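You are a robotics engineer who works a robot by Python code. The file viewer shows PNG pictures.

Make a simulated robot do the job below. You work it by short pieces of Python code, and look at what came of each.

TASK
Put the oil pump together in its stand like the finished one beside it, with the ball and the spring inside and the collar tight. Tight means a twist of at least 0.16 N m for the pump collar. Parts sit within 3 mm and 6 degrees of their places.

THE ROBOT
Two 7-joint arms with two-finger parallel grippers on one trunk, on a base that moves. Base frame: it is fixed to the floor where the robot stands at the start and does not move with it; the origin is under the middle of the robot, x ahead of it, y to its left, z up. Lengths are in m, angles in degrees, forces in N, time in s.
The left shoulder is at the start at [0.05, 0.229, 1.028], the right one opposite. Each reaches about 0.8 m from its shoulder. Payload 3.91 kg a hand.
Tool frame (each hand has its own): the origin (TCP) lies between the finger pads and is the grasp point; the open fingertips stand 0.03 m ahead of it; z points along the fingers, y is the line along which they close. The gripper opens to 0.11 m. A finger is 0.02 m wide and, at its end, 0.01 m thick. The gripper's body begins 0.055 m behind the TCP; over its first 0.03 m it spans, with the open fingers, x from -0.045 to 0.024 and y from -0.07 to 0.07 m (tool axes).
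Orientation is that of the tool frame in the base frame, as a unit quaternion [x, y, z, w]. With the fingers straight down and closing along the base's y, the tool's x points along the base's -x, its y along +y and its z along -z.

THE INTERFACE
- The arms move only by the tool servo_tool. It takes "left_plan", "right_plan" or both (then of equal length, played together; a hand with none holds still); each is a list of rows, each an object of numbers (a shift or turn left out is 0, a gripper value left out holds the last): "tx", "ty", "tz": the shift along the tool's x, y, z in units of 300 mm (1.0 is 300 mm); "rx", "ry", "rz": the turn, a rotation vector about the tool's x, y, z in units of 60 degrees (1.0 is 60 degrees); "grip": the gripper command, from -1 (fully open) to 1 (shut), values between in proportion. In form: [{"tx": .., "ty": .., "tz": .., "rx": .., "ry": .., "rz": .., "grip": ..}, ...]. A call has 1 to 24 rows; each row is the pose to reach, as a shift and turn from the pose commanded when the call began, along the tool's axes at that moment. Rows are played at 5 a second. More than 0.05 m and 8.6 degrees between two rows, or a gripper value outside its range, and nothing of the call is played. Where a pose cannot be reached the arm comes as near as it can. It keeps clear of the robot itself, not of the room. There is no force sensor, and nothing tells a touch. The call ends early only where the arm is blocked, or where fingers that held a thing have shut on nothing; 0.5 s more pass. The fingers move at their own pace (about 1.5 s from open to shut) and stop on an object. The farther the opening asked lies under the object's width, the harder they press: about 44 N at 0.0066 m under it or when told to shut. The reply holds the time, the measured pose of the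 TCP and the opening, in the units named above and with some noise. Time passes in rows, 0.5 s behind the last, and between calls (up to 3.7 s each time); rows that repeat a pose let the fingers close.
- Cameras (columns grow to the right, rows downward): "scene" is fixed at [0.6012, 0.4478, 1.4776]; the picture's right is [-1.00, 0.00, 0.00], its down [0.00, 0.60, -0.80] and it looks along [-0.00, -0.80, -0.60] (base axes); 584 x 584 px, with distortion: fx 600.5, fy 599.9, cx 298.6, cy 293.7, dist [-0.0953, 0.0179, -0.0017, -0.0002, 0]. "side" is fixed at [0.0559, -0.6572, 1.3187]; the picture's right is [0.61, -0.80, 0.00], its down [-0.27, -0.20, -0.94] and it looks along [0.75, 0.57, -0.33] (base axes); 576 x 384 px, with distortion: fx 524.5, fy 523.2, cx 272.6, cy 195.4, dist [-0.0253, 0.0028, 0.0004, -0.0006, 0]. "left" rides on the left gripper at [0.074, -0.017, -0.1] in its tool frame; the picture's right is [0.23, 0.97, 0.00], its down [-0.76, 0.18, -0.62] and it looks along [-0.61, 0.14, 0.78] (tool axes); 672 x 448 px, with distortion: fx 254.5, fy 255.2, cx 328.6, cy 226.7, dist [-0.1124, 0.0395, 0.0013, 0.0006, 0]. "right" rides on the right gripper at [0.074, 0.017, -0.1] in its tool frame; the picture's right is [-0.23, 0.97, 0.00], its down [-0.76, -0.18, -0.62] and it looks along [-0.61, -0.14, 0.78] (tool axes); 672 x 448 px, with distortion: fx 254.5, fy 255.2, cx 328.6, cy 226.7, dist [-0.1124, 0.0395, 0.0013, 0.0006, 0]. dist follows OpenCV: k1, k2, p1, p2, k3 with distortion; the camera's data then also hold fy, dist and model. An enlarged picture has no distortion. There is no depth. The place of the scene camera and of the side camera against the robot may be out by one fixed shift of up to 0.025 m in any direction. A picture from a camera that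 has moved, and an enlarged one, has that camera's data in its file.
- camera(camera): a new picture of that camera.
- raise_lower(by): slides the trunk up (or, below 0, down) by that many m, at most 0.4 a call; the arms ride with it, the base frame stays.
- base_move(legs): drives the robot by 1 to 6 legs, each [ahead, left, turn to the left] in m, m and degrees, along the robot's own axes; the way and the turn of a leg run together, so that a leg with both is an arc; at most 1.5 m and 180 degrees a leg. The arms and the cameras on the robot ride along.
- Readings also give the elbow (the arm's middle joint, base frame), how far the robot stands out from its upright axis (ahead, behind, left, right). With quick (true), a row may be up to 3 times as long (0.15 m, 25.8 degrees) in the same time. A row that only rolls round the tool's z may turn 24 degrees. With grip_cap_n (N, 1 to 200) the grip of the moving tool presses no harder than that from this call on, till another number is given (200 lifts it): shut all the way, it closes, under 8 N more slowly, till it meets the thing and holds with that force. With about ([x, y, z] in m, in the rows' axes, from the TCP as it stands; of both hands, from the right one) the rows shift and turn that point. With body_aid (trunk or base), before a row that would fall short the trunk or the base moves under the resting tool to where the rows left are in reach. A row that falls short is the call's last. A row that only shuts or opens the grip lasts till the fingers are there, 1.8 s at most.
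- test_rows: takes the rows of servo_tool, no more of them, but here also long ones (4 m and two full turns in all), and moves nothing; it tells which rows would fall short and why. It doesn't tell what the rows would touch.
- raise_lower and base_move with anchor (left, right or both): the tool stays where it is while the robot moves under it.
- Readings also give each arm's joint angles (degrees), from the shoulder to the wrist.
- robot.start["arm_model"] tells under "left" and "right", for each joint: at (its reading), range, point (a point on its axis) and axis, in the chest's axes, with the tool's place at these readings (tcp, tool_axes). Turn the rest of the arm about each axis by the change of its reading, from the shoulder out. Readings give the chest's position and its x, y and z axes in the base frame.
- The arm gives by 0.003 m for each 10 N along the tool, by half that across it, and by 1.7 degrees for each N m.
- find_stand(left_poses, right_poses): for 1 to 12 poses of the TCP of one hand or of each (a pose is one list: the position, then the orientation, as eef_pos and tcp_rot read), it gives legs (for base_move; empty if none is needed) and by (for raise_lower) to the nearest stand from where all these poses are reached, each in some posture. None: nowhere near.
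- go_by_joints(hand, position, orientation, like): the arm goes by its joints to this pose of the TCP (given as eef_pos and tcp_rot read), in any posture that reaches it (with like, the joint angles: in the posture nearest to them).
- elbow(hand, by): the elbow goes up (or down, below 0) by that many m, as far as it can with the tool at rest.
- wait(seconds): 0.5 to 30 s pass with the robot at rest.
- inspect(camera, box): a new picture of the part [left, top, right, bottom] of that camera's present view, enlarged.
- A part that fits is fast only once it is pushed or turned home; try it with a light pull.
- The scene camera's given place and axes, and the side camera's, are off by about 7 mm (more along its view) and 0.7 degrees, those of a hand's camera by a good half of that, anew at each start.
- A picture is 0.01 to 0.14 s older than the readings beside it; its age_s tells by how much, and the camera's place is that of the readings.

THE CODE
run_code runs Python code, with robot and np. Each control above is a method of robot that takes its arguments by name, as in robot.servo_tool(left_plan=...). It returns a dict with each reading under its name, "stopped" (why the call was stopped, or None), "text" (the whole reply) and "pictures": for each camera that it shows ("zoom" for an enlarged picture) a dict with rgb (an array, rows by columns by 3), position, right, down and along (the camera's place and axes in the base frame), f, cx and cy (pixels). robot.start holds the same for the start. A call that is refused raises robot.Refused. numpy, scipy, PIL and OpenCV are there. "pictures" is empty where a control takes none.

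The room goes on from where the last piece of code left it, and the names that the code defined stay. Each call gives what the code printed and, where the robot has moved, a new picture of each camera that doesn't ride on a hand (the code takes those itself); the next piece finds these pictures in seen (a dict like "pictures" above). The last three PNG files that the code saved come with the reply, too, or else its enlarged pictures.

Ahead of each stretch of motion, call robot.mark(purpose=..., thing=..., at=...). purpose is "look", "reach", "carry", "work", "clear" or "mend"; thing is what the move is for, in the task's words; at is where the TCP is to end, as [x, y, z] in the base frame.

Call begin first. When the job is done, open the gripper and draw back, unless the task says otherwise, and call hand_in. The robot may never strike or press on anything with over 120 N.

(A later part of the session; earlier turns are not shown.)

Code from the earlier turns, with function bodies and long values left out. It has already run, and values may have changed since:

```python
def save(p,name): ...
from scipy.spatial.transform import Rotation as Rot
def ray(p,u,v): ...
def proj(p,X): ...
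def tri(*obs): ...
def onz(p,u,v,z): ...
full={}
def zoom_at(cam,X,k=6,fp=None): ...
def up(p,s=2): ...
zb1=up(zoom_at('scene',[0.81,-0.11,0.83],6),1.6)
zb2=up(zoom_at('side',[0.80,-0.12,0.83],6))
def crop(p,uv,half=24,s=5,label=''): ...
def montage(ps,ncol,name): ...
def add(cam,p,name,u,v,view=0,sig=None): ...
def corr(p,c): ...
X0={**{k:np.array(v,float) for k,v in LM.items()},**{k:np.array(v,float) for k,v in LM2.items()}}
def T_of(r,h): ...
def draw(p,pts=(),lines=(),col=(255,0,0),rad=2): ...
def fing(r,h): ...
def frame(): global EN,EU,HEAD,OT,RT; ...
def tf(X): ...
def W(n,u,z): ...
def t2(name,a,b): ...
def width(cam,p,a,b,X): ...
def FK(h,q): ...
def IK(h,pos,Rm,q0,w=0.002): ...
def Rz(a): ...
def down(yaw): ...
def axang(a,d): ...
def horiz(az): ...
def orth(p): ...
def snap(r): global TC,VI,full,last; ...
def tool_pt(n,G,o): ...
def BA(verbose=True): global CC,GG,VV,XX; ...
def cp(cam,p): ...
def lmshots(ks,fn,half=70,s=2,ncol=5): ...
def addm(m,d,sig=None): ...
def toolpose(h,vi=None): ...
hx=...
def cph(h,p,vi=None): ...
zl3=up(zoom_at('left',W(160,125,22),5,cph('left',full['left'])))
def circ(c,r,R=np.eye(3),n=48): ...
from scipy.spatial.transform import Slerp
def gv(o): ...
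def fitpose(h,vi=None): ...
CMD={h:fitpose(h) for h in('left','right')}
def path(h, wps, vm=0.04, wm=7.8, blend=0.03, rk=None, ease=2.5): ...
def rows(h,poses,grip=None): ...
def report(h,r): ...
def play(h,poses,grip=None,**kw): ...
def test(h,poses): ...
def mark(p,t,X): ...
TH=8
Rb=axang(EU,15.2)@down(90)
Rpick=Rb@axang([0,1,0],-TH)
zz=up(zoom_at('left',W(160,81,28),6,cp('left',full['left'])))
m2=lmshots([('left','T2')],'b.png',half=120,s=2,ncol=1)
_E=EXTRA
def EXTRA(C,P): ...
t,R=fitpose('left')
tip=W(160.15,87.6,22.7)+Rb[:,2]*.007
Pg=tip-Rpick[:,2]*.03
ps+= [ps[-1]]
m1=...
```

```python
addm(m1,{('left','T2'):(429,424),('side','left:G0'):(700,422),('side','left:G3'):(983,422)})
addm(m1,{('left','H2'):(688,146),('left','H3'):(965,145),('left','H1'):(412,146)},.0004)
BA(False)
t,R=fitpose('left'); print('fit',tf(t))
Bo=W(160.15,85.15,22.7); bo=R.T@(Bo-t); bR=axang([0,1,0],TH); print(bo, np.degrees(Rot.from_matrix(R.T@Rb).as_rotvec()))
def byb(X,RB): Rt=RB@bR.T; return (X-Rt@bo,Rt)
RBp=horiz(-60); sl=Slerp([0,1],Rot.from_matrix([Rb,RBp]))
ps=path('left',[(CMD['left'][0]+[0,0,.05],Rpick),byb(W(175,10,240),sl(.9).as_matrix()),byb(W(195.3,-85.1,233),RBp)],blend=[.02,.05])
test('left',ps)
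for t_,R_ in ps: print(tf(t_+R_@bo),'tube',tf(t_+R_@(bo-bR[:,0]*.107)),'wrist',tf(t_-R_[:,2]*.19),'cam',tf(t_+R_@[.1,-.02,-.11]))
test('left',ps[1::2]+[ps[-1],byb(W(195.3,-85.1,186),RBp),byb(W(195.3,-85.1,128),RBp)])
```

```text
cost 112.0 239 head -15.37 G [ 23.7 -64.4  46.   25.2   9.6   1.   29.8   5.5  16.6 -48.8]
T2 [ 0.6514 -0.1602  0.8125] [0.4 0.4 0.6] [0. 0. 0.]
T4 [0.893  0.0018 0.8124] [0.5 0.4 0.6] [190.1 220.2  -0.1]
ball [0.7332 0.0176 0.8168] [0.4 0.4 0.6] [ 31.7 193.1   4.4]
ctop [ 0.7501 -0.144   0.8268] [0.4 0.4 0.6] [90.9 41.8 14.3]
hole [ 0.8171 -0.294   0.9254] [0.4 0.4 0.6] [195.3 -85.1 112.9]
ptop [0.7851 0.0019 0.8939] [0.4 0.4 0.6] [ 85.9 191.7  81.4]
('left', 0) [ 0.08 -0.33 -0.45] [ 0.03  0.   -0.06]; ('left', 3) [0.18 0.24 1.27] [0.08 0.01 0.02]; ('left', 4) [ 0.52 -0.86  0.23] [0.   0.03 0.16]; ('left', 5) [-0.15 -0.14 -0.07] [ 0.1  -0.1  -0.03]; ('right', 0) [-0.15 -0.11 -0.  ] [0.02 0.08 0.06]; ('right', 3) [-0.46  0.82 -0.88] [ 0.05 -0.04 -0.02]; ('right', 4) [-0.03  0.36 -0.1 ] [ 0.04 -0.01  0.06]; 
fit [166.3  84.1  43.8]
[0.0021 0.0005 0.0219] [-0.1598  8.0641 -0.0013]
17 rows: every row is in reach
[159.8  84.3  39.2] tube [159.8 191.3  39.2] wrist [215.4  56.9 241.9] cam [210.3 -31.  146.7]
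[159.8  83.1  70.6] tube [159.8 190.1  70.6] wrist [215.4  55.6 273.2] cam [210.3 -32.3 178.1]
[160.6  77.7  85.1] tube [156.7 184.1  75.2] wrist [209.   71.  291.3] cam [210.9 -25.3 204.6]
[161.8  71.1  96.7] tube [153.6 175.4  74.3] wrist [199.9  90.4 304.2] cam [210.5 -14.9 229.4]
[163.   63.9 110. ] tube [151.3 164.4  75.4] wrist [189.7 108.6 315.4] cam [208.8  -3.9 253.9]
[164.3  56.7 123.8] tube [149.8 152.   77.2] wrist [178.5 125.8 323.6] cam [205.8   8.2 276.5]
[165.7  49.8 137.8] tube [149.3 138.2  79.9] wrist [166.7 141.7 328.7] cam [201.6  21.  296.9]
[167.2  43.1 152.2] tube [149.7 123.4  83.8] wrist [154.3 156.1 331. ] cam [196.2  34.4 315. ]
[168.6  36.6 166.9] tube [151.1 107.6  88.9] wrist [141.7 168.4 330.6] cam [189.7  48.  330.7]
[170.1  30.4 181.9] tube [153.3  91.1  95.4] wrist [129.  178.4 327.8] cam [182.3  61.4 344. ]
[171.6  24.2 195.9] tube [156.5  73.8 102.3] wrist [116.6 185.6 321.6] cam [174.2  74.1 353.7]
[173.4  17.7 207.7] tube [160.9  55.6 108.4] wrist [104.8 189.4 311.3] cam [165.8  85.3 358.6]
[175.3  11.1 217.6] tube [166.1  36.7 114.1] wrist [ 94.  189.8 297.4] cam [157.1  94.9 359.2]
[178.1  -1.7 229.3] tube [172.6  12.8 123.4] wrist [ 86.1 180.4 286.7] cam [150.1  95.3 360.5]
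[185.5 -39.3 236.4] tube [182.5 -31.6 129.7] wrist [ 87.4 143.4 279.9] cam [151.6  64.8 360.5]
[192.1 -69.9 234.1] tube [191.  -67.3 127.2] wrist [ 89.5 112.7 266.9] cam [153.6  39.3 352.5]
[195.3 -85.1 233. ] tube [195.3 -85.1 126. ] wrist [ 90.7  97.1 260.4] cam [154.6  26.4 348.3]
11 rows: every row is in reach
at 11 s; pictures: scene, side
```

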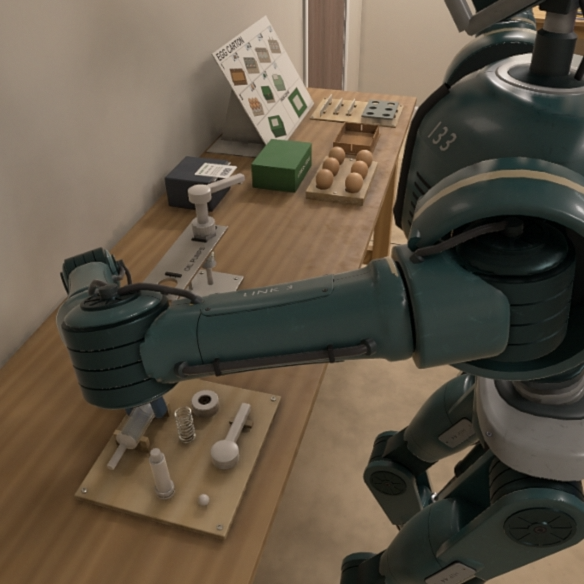

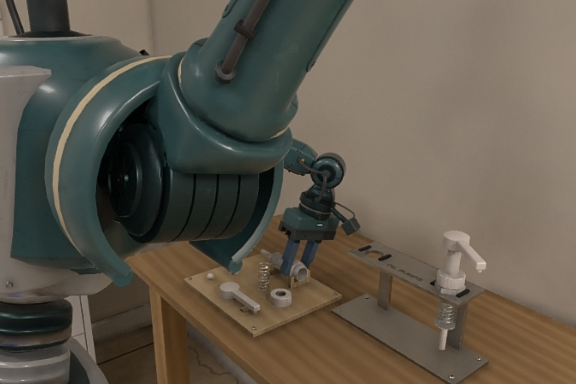

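```python
ps=path('left',[(CMD['left'][0]+[0,0,.05],Rpick),byb(W(175,10,248),sl(.9).as_matrix()),byb(W(195.3,-85.1,236),RBp)],blend=[.02,.05],vm=.032,ease=3)
mark('carry','pump body',byb(W(195.3,-85.1,128),RBp)[0])
r=play('left',ps)
def bodylines(X,RB):
    A=RB[:,[1,2,0]]; up_=RB[:,0]
    Ls=[circ(X+up_*h,rr,A) for h,rr in((.021,.0125),(-.0627,.015),(-.107,.005))]
    for h in(0,.008): Ls.append([X+up_*h+A@np.array([.022*np.sin(a),.022*np.cos(a),0]) for a in np.linspace(0,2*np.pi,7)])
    return Ls
t,R=toolpose('left'); Ls=bodylines(t+R@bo,R@bR)
za=up(zoom_at('side',W(195,-85,185),4,cp('side',full['side']))); save(draw(cp('side',za),lines=Ls),'a.png')
zc=up(zoom_at('left',W(195,-85,200),2.5,cp('left',full['left']))); save(draw(cp('left',zc),lines=Ls+[circ(XX['hole'],.016)]),'b.png')
m1=lmshots([('left',k) for k in 'P1 P2 P3 P4 S3 S2'.split()]+[('side',k) for k in 'left:G0 left:G3'.split()]+[('right',k) for k in 'left:G0 left:G3 S3 P3'.split()],'c.png',ncol=4)
```

```text
t=15.6 stopped=None cmd [184.7 -65.8 237. ] read [186.3 -67.5 238.3] cam [185.2 -66.9 236. ] rot err [ 0.21 -0.01  0.01] open 0.0367 q [51.3, 38.4, -65.9, 110.2, -130.9, 16.4, 12.3] chest z 1.1978
at 16 s; pictures: scene, side, a.png, b.png, c.png
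```

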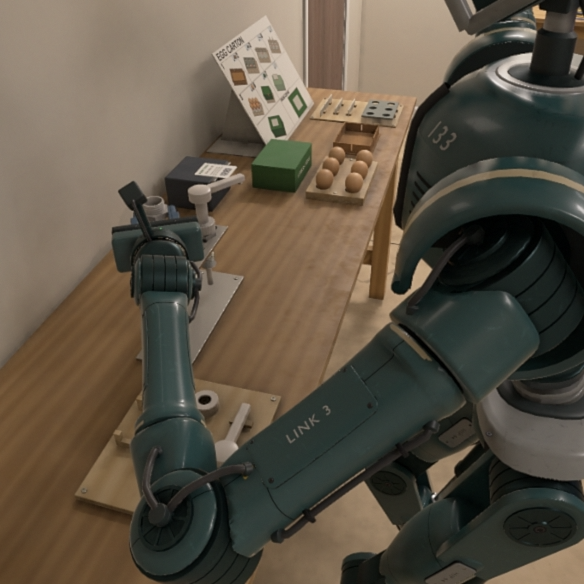

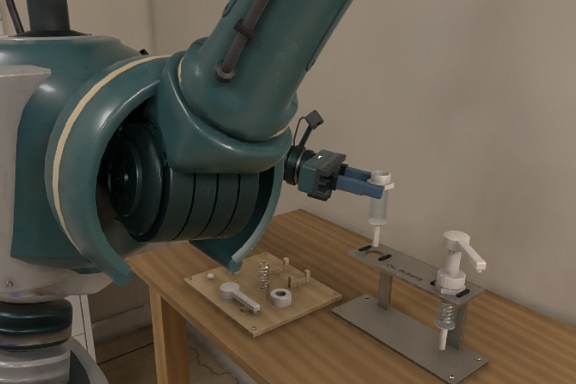

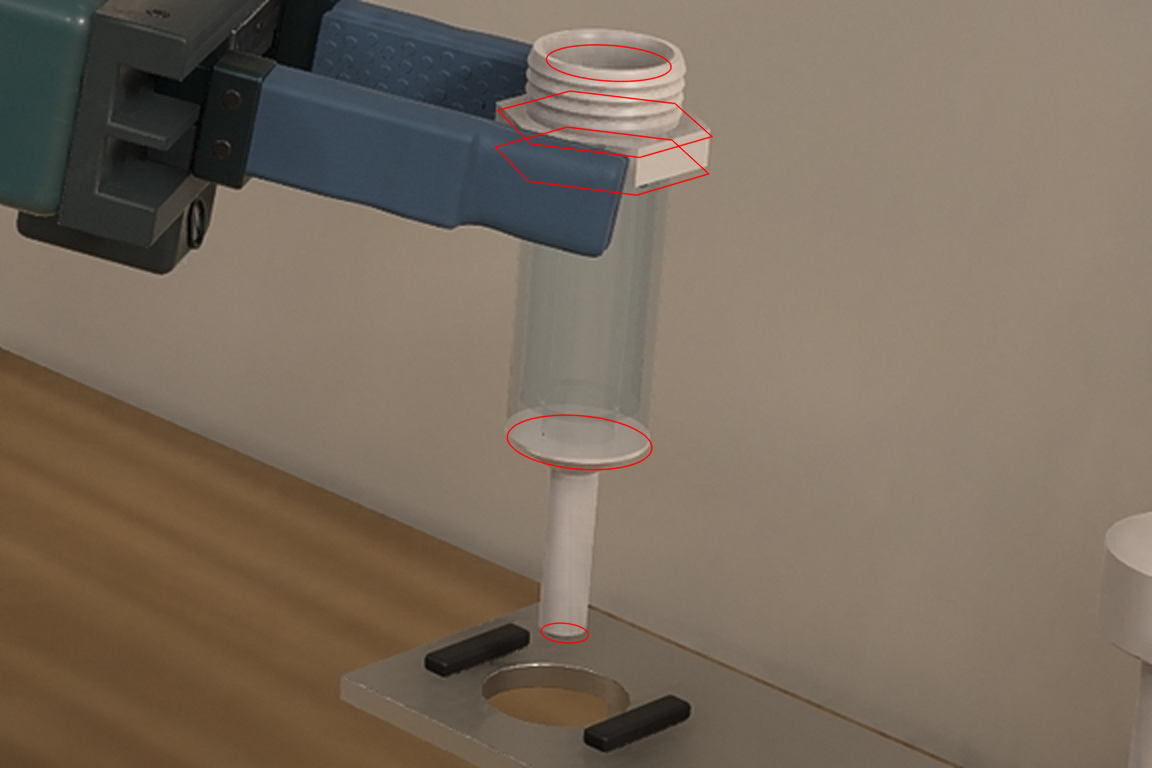

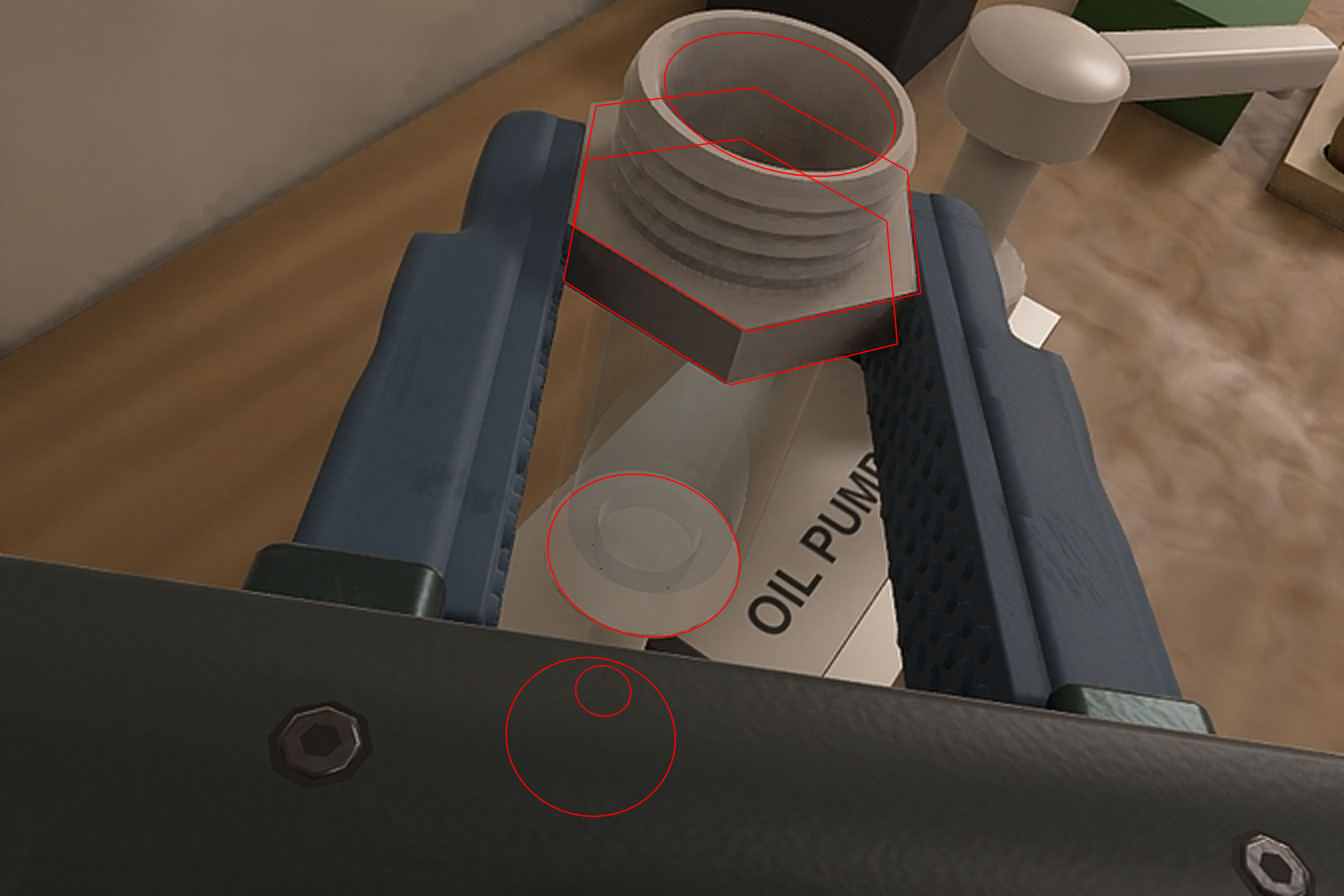

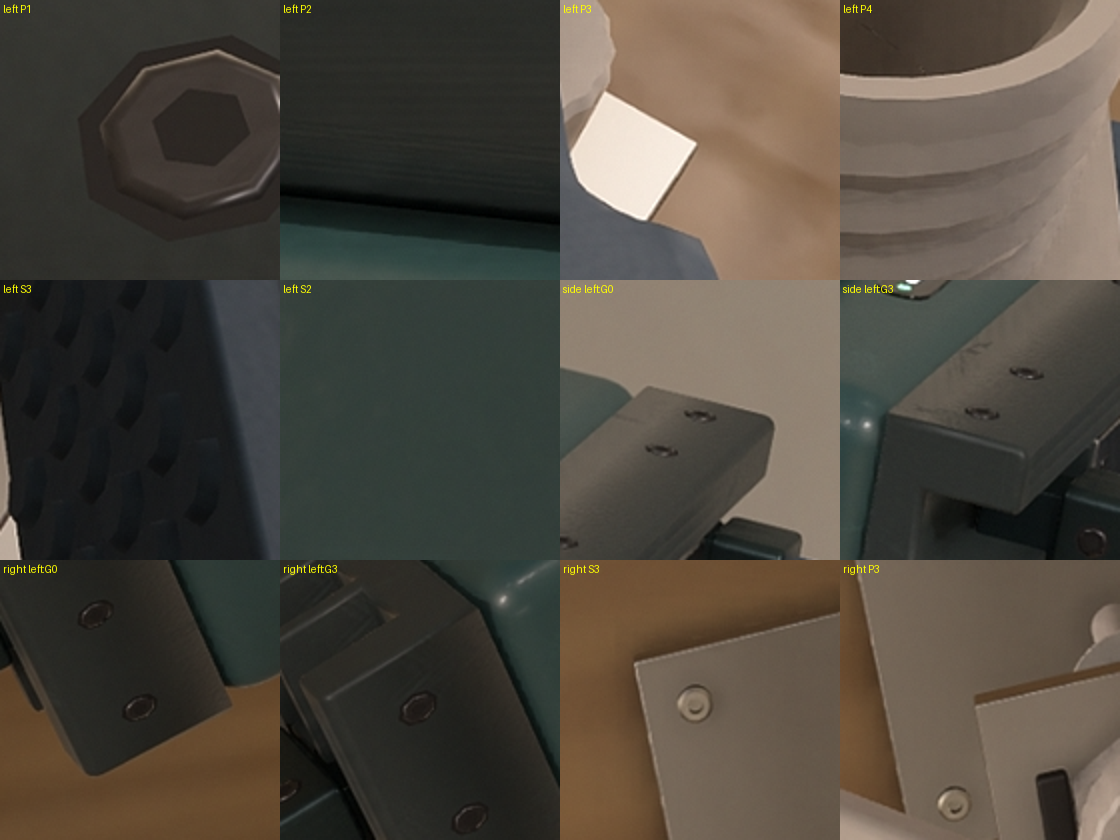

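```python
addm(m1,{('left','P3'):(696,143),('side','left:G0'):(700,414),('side','left:G3'):(982,412),('right','left:G0'):(140,708),('right','left:G3'):(419,708),('right','S3'):(695,704),('right','P3'):(975,708)})
import io,contextlib
def refit(h='left'):
    b=io.StringIO()
    with contextlib.redirect_stdout(b): BA(False)
    for l in b.getvalue().splitlines():
        if l.startswith(('cost','  big','hole')): print(l)
    t,R=fitpose(h); print('fit',tf(t),'cmd',tf(CMD[h][0]),'rot',(RT.T@np.degrees(Rot.from_matrix(R@CMD[h][1].T).as_rotvec())).round(2)); return t,R
t,R=refit(); print('hex',tf(t+R@bo),'cone',tf(t+R@(bo-bR[:,0]*.0627)),'elbow',tf(last['left_elbow']))
assert np.linalg.norm(t-CMD['left'][0])<.004 and tf(last['left_elbow'])[2]>180
CMD['left']=(t,R)
ps=path('left',[byb(W(195.3,-85.1,180),RBp)],vm=.02)
r=play('left',ps); print('elbow',tf(last['left_elbow']))
t,R=CMD['left']; Ls=bodylines(t+R@bo,R@bR)
za=up(zoom_at('side',W(195,-85,150),6,cp('side',full['side']))); save(draw(cp('side',za),lines=Ls),'a.png')
zc=up(zoom_at('right',W(195,-85,150),6,cp('right',full['right']))); save(draw(cph('right',zc,VI-1),lines=[]),'b.png')
m1=lmshots([('left',k) for k in 'P3 P4'.split()]+[('side',k) for k in 'left:G0 left:G3'.split()]+[('right',k) for k in 'left:G0 left:G3 S3 P3'.split()],'c.png',ncol=4)
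```

```text
cost 121.8 253 head -15.37 G [ 23.7 -64.3  46.   25.2   9.6   1.   30.    5.5  16.6 -48.7]
hole [ 0.8172 -0.2941  0.9252] [0.4 0.4 0.5] [195.4 -85.1 112.9]
fit [185.2 -66.8 237.1] cmd [184.7 -65.8 237.2] rot [0.24 0.02 0.  ]
hex [195.8 -86.1 236. ] cone [195.7 -85.8 173.3] elbow [-58.  352.5 236.2]
t=17.2 stopped=None cmd [184.7 -65.8 181. ] read [186.9 -66.2 181.7] cam [185.3 -64.6 180.5] rot err [-0.22 -0.06 -0.03] open 0.0367 q [47.4, 37.9, -69.9, 104.8, -130.9, 8.1, 7.4] chest z 1.1978
elbow [-66.  349.9 219.6]
at 17 s; pictures: scene, side, a.png, b.png, c.png
```

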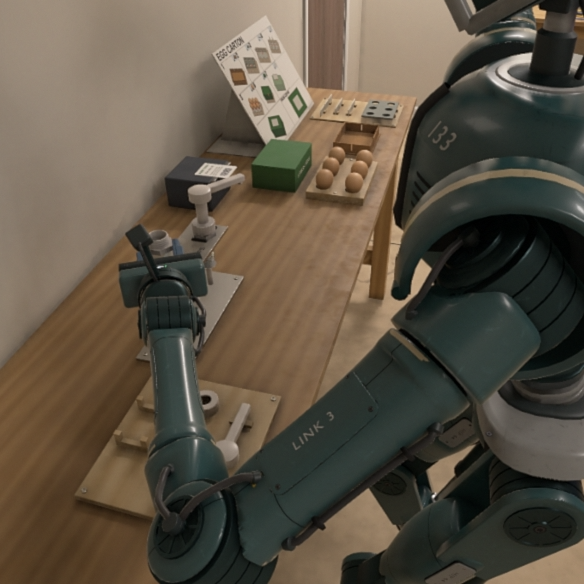

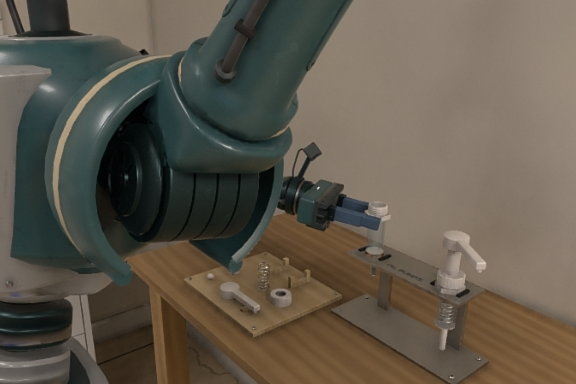

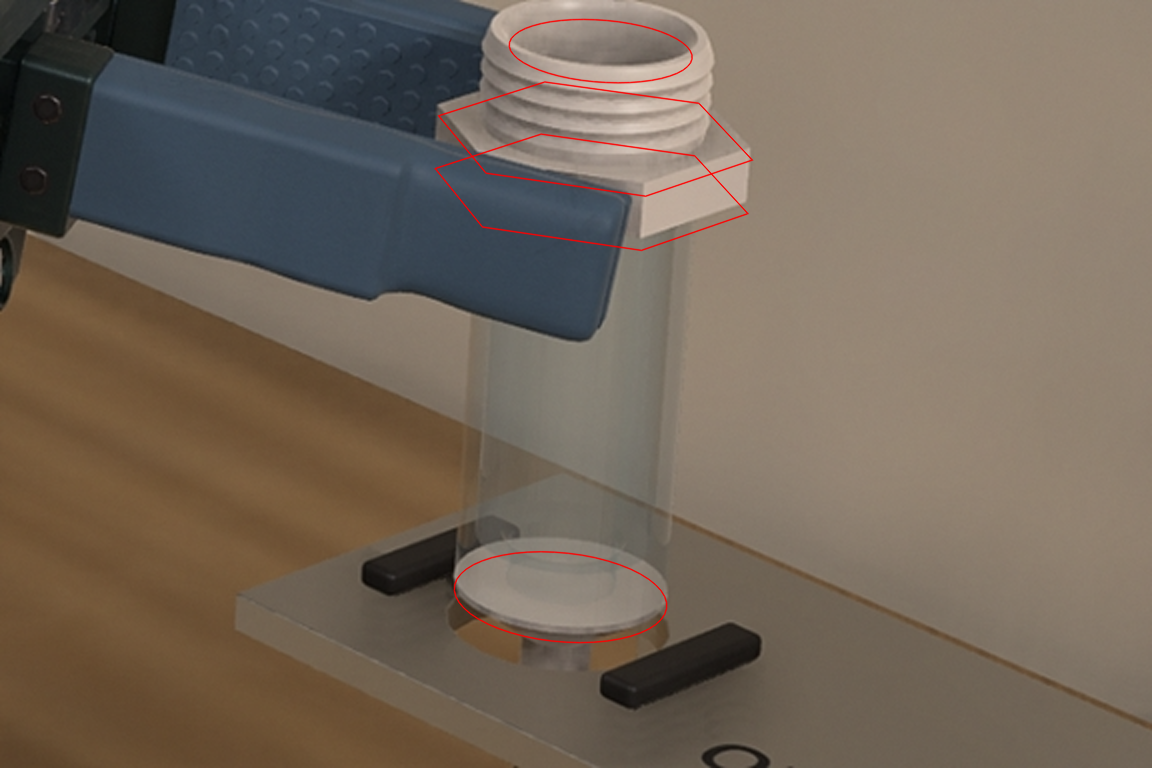

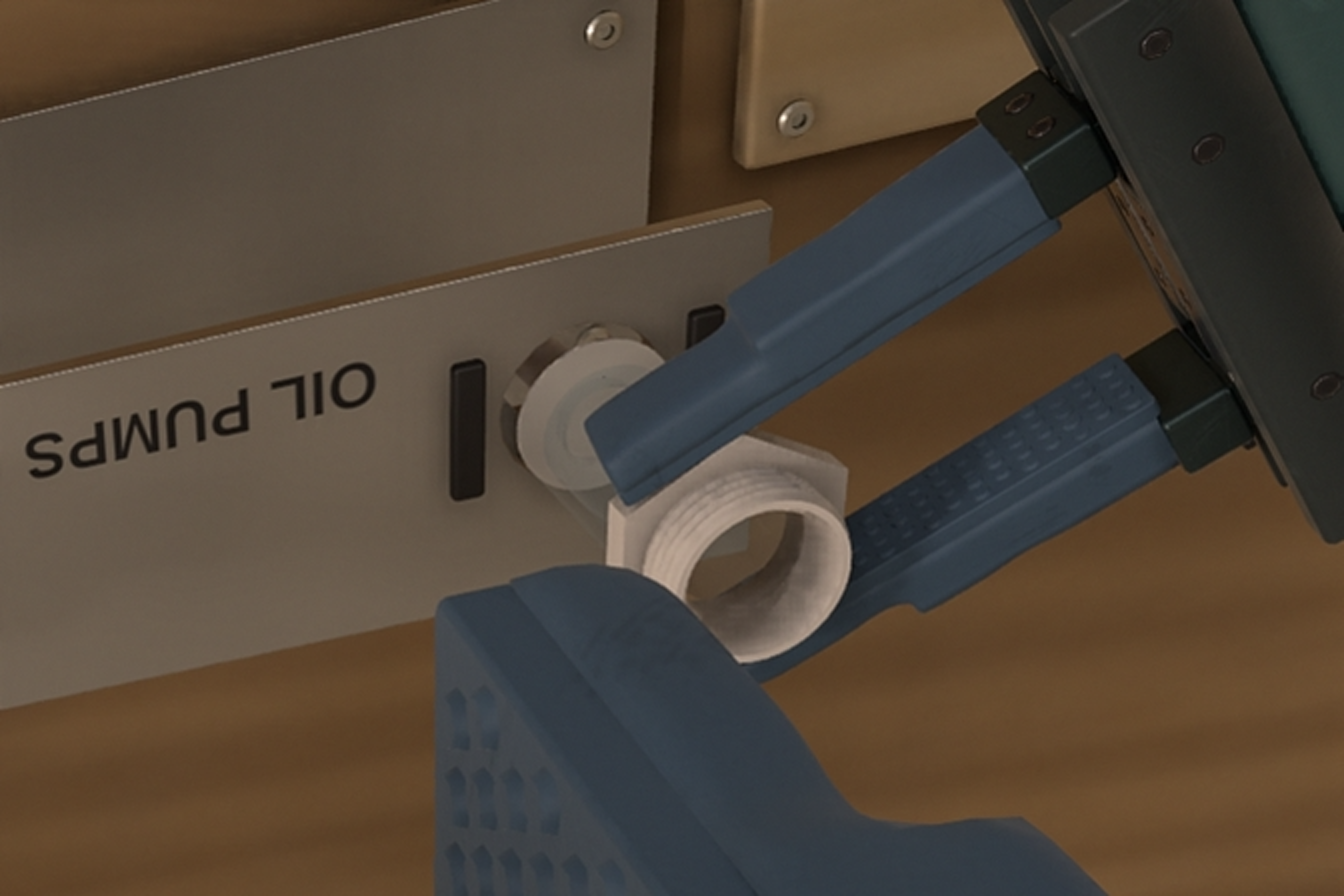

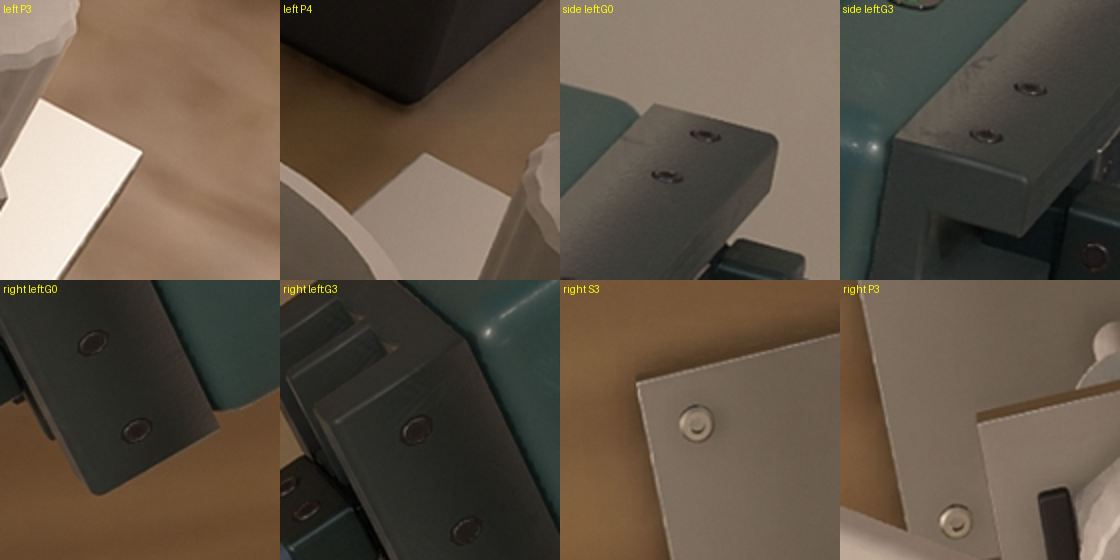

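```python
addm(m1,{('left','P3'):(142,153),('left','P4'):(424,152),('side','left:G0'):(706,135),('side','left:G3'):(987,135),('right','left:G0'):(137,431),('right','left:G3'):(417,429),('right','S3'):(697,424),('right','P3'):(976,424)})
add('right',zc,'S2',604,30,view=VI); add('right',zc,'T3',797,120,view=VI)
t,R=refit(); print('hex',tf(t+R@bo),'cone',tf(t+R@(bo-bR[:,0]*.0627)))
def t3(name,*obs):
    X,e=tri(*[((cph(c,p) if c in('left','right') else cp(c,p)),u,v) for c,p,u,v in obs]); print(name,tf(X),e); return X
t3('cone',('side',za,561,583),('right',zc,594,414))
t3('hex corner',('side',za,642,182),('right',zc,623,515))
t3('mouth',('side',za,599,33),('right',zc,769,581))
print(tf(bodylines(t+R@bo,R@bR)[4][1]))
```

```text
cost 131.8 273 head -15.36 G [ 23.7 -64.2  46.   25.2   9.6   1.   30.1   5.5  16.6 -48.6]
hole [ 0.8172 -0.2941  0.925 ] [0.4 0.4 0.5] [195.4 -85.1 113. ]
fit [186.  -64.6 181.4] cmd [184.8 -65.8 181.2] rot [-0.24 -0.06 -0.03]
hex [196.6 -83.8 180.5] cone [196.6 -84.1 117.8]
cone [196.6 -84.1 118.6] [0.0, 0.0]
hex corner [ 185.1 -103.   189.5] [0.0002, 0.0002]
mouth [197.5 -82.4 202.3] [0.0004, 0.0004]
[ 185.5 -102.9  188.5]
at 17 s; pictures: none, as the robot has not moved
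```

```python
CMD['left']=(t,R)
ps=[byb(W(195.5,-85.0,z),RBp) for z in (179.5,177,171,160,147,137,131.5,129.5)]
r=play('left',ps); print('elbow',tf(last['left_elbow']))
t,R=CMD['left']; Ls=bodylines(t+R@bo,R@bR)
za=up(zoom_at('side',W(195,-85,120),6,cp('side',full['side']))); save(draw(cp('side',za),lines=Ls),'a.png')
zc=up(zoom_at('right',W(195,-85,130),6,cp('right',full['right']))); save(zc,'b.png')
```

```text
t=19.2 stopped=None cmd [184.9 -65.7 130.5] read [186.2 -68.1 130.6] cam [185.4 -67.8 129.7] rot err [0.25 0.02 0.05] open 0.0367 q [45.7, 36.2, -74.9, 98.6, -130.8, 1.0, 4.2] chest z 1.1978
elbow [-67.3 344.3 206.5]
at 19 s; pictures: scene, side, a.png, b.png
```

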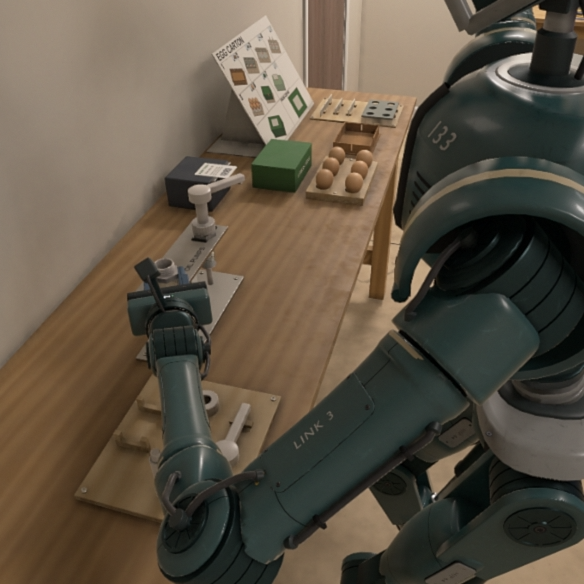

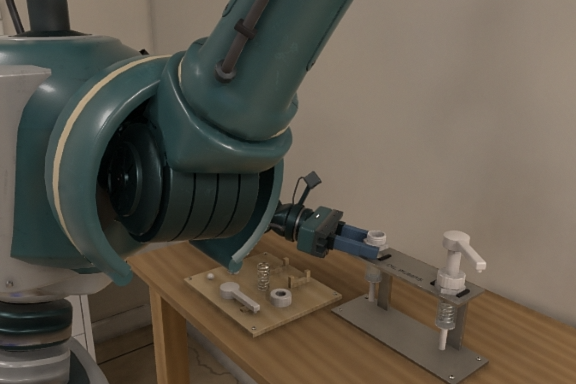

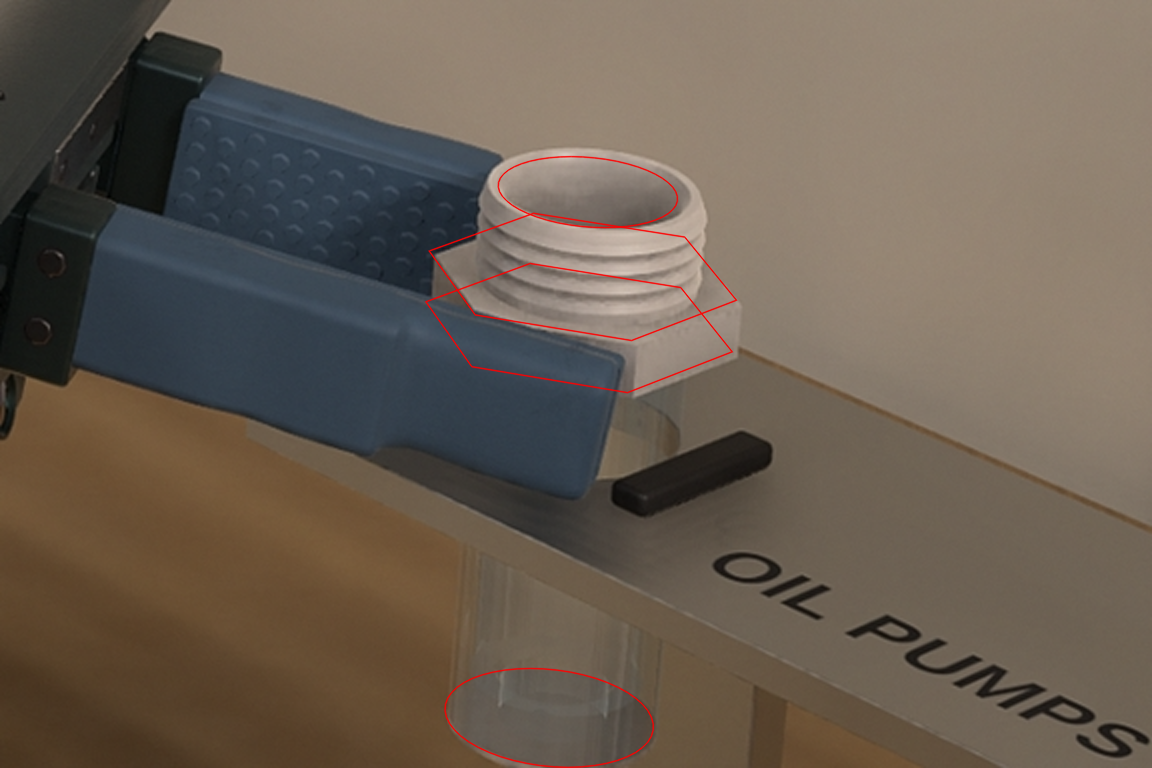

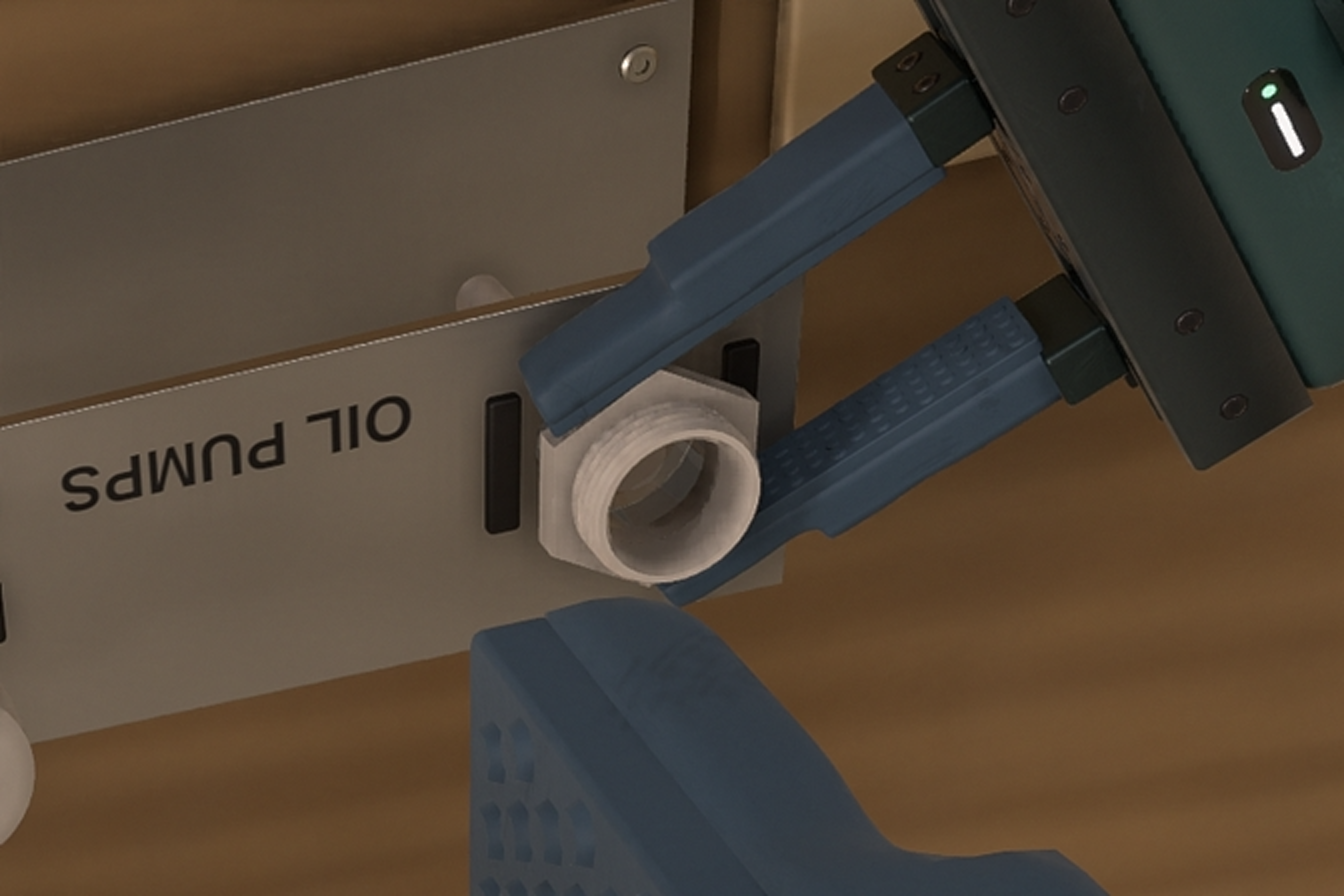

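```python
mark('clear','pump body',CMD['left'][0])
r=play('left',[CMD['left']],gv(45))
HC=W(195.4,-85.1,113); Ls=bodylines(HC,RBp)
za=up(zoom_at('side',W(195,-85,120),6,cp('side',full['side']))); save(draw(cp('side',za),lines=Ls),'a.png')
zc=up(zoom_at('right',W(195,-85,130),6,cp('right',full['right']))); save(zc,'b.png')
save(up(zoom_at('left',W(195,-85,125),3,cp('left',full['left']))),'c.png')
```

```text
t=19.7 stopped=None cmd [184.9 -65.7 130.5] read [186.2 -68.1 130.5] cam [185.3 -67.9 129.7] rot err [0.24 0.01 0.04] open 0.0448 q [45.7, 36.1, -74.9, 98.5, -130.8, 1.0, 4.2] chest z 1.1978
at 20 s; pictures: scene, side, a.png, b.png, c.png
```

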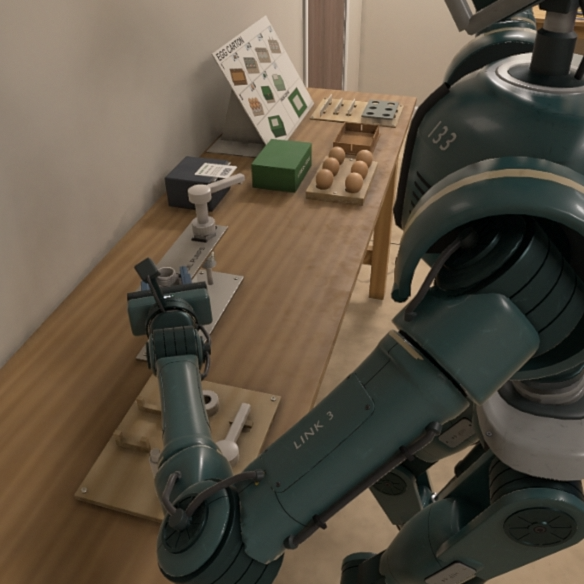

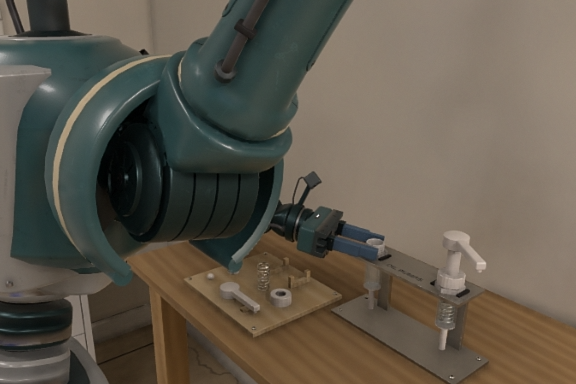

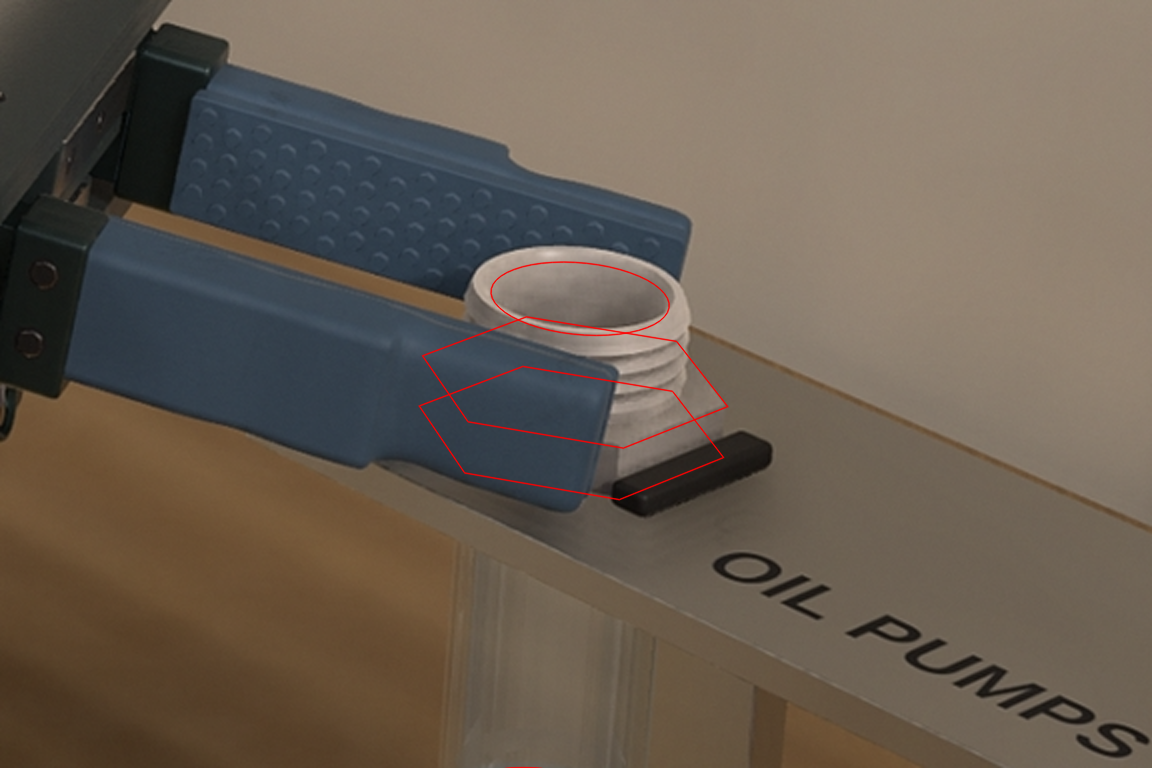

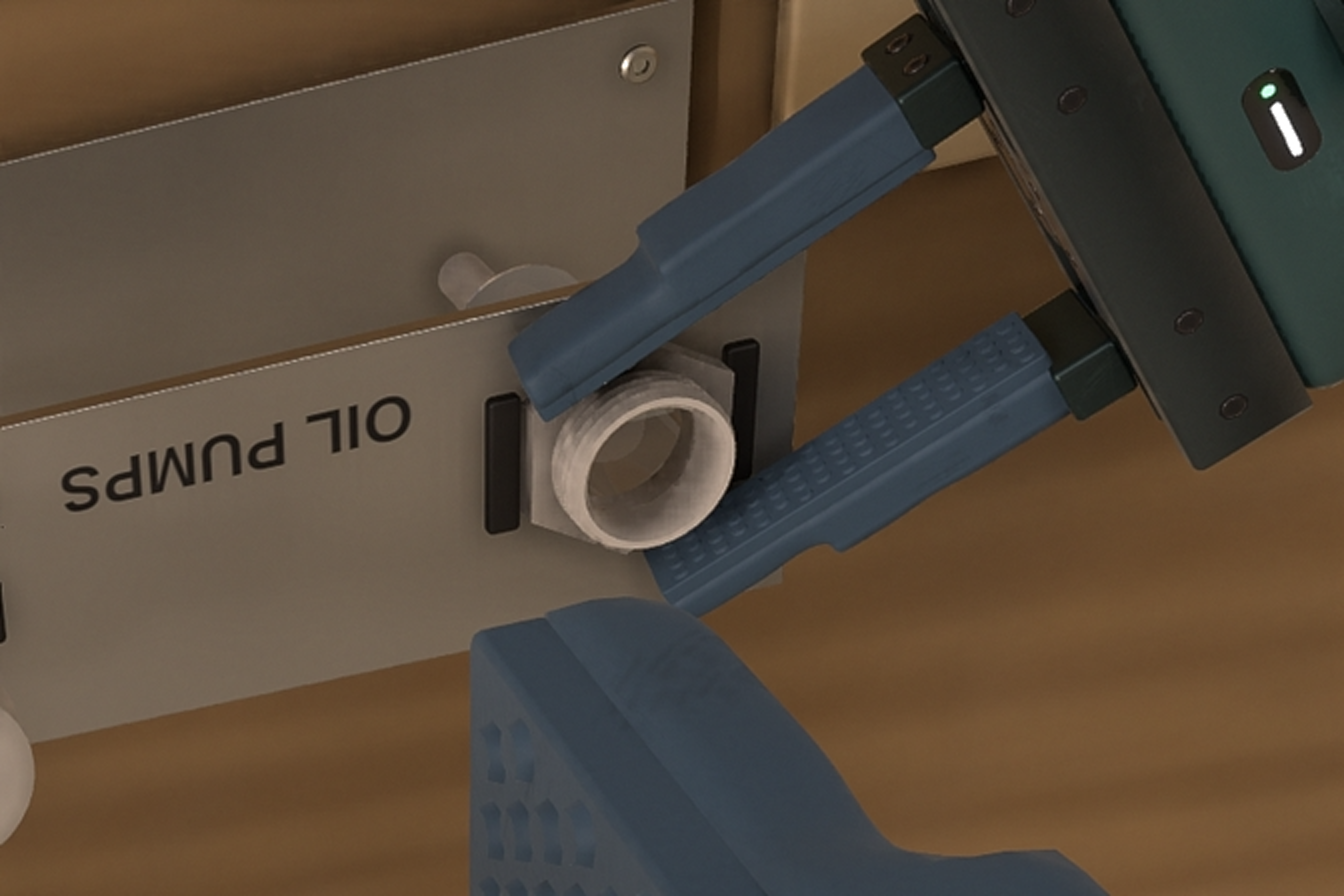

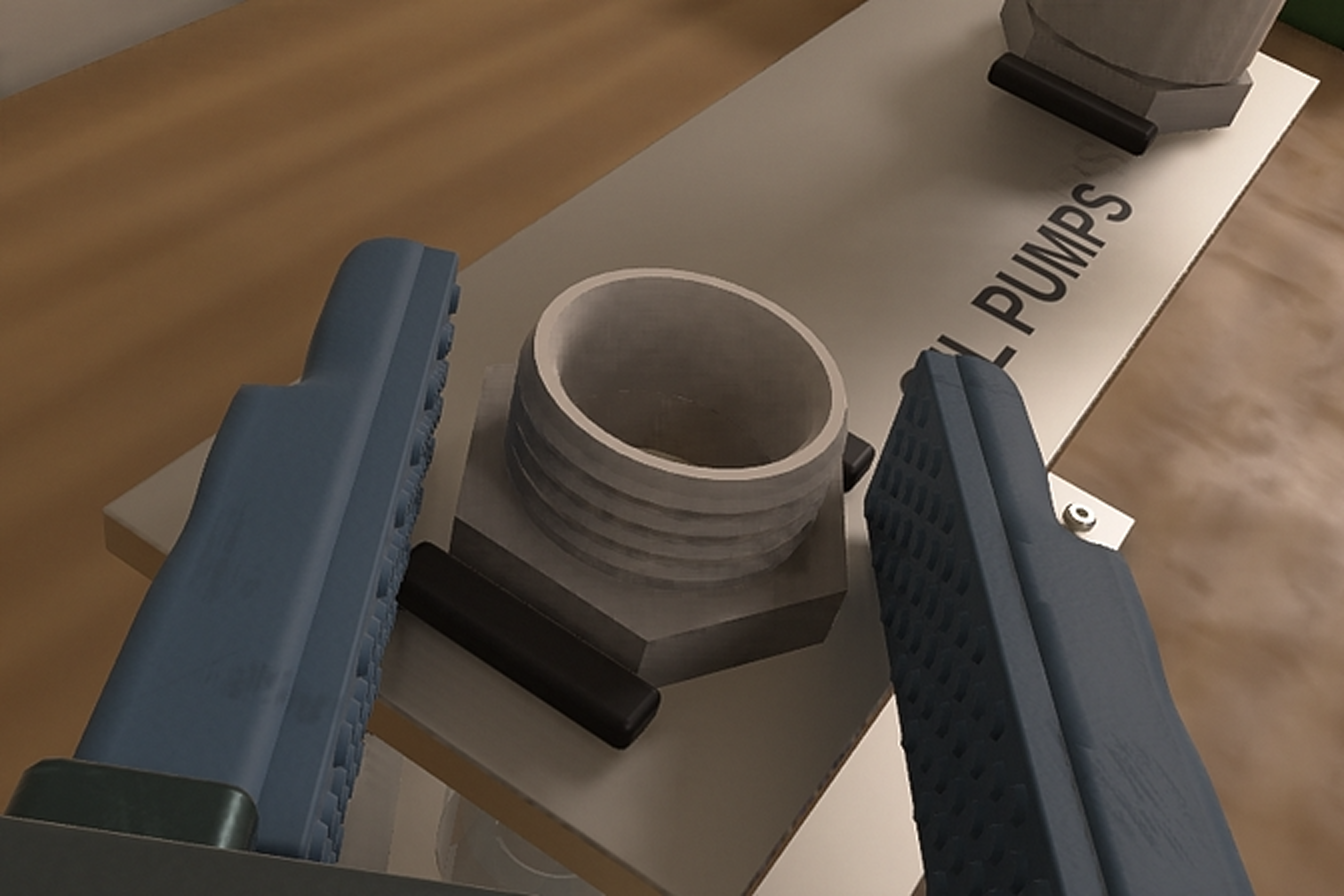

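```python
zd=up(zoom_at('left',W(195,-85,125),3,cp('left',full['left'])))
for n,uv in dict(P1=(103,511),P3=(1320,78),S3=(1081,513)).items(): add('left',zd,n,*uv,view=VI,sig=.0003)
for n,uv in {'S2':(640,64),'left:G0':(1235,406),'left:G1':(1190,321),'left:G2':(1073,100)}.items(): add('right',zc,n,*uv,view=VI)
add('side',za,'left:C++',43,275,view=VI);add('side',za,'left:C-+',29,343,view=VI)
t,R=refit(); CMD['left']=(t,R)
MOUTH=t3('mouth',('side',za,580,291),('right',zc,657,471),('left',zd,690,369))
RY=down(145); b=tf(XX['ball']); sl=Slerp([0,1],Rot.from_matrix([R,RY]))
ps=path('left',[(W(167,-35,160),R),(W(45,160,160),sl(.9).as_matrix()),(W(b[0],b[1],115),RY),(W(b[0],b[1],52),RY)],blend=[.02,.04,.03])
test('left',ps)
for t_,R_ in ps: print('tip',tf(t_+R_[:,2]*.03),'box',tf(t_+R_@[-.045,0,-.055]),'plunger in tool',(R_.T@(XX['ptop']-t_)*1000).round(0))
```

```text
cost 142.5 291 head -15.36 G [ 23.7 -64.3  46.   25.2   9.6   1.1  30.1   5.5  16.6 -48.7]
hole [ 0.8172 -0.2942  0.9251] [0.4 0.3 0.4] [195.4 -85.1 113. ]
fit [185.2 -66.9 129.5] cmd [184.9 -65.6 130.4] rot [ 0.33  0.08 -0.05]
mouth [195.6 -84.7 134.9] [0.0002, 0.0003, 0.0001]
16 rows: every row is in reach
tip [194.  -82.  135.3] box [148.8  -3.4 103.1] plunger in tool [ -96.  -43. -250.]
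tip [180.7 -59.3 152.7] box [135.6  19.3 120.5] plunger in tool [-109.  -43. -222.]
tip [171.5 -42.9 152.4] box [122.1  36.5 130.3] plunger in tool [-129.  -52. -189.]
tip [159.1 -21.8 148.8] box [105.6  57.5 138.9] plunger in tool [-142.  -61. -148.]
tip [146.4  -0.3 145.3] box [ 89.9  77.6 147.9] plunger in tool [-146.  -68. -107.]
tip [133.2  21.6 142. ] box [ 75.1  96.7 157.1] plunger in tool [-142.  -73.  -67.]
tip [119.7  43.7 139.1] box [ 61.  114.8 166.4] plunger in tool [-131.  -76.  -30.]
tip [105.9  66.  136.4] box [ 47.9 132.  175.6] plunger in tool [-113.  -76.    4.]
tip [ 91.8  88.5 134.2] box [ 35.7 148.3 184.5] plunger in tool [-90. -74.  32.]
tip [ 77.4 111.1 132.4] box [ 24.3 163.8 193. ] plunger in tool [-62. -69.  54.]
tip [ 64.5 131.3 130.4] box [ 15.6 175.9 200.2] plunger in tool [-33. -63.  68.]
tip [ 55.2 145.8 127.2] box [ 11.6 181.7 205. ] plunger in tool [ -9. -57.  73.]
tip [ 39.2 176.4 105.8] box [ -1.  206.9 187.7] plunger in tool [ 27. -40.  56.]
tip [ 32.1 192.1  69.6] box [ -4.7 218.  154.6] plunger in tool [ 44. -31.  18.]
tip [ 31.7 193.2  37.9] box [ -5.2 219.  122.9] plunger in tool [ 45. -30. -14.]
tip [ 31.7 193.2  22. ] box [ -5.2 219.  107. ] plunger in tool [ 45. -30. -29.]
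at 20 s; pictures: scene, side, 239_zoom.png
```

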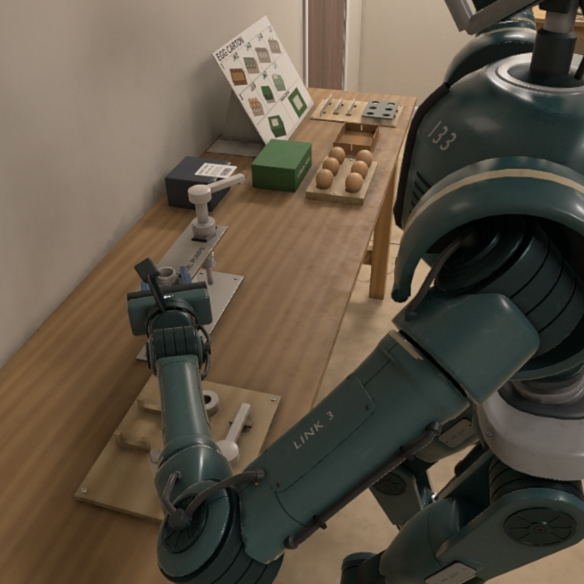

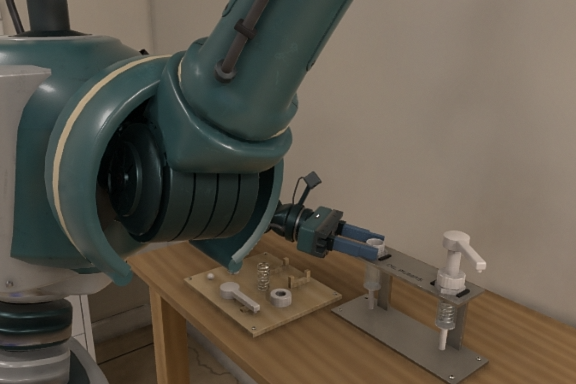

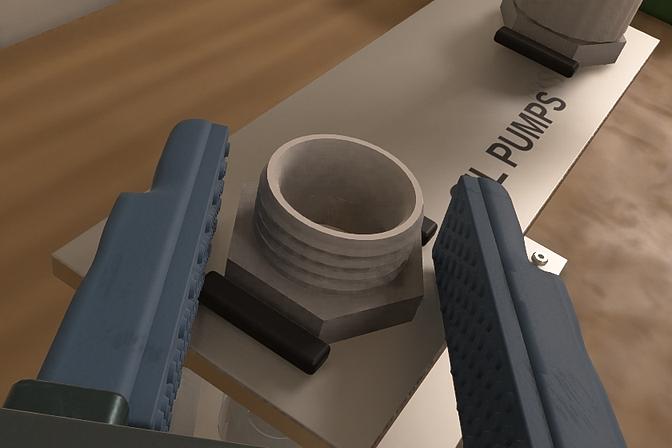

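```python
mark('reach','ball',W(b[0],b[1],30))
r=play('left',ps,[None]*4+[gv(28)]*(len(ps)-4))
save(up(full['left']),'a.png')
m1=lmshots([('left',k) for k in 'T1 ball ptop'.split()],'b.png',half=150,s=1,ncol=3)
m2=lmshots([('right',k) for k in 'T2 T3 left:C++ left:C-+'.split()]+[('scene',k) for k in 'left:C+- left:C--'.split()],'c.png',ncol=3)
```

```text
t=23.4 stopped=None cmd [ 31.7 193.2  52. ] read [ 32.1 193.4  51.6] cam [ 30.5 194.4  50.8] rot err [-0.36 -0.24  0.  ] open 0.0279 q [52.1, 62.6, -76.8, 123.1, -115.6, 81.5, 25.4] chest z 1.1975
at 23 s; pictures: scene, side, a.png, b.png, c.png
```

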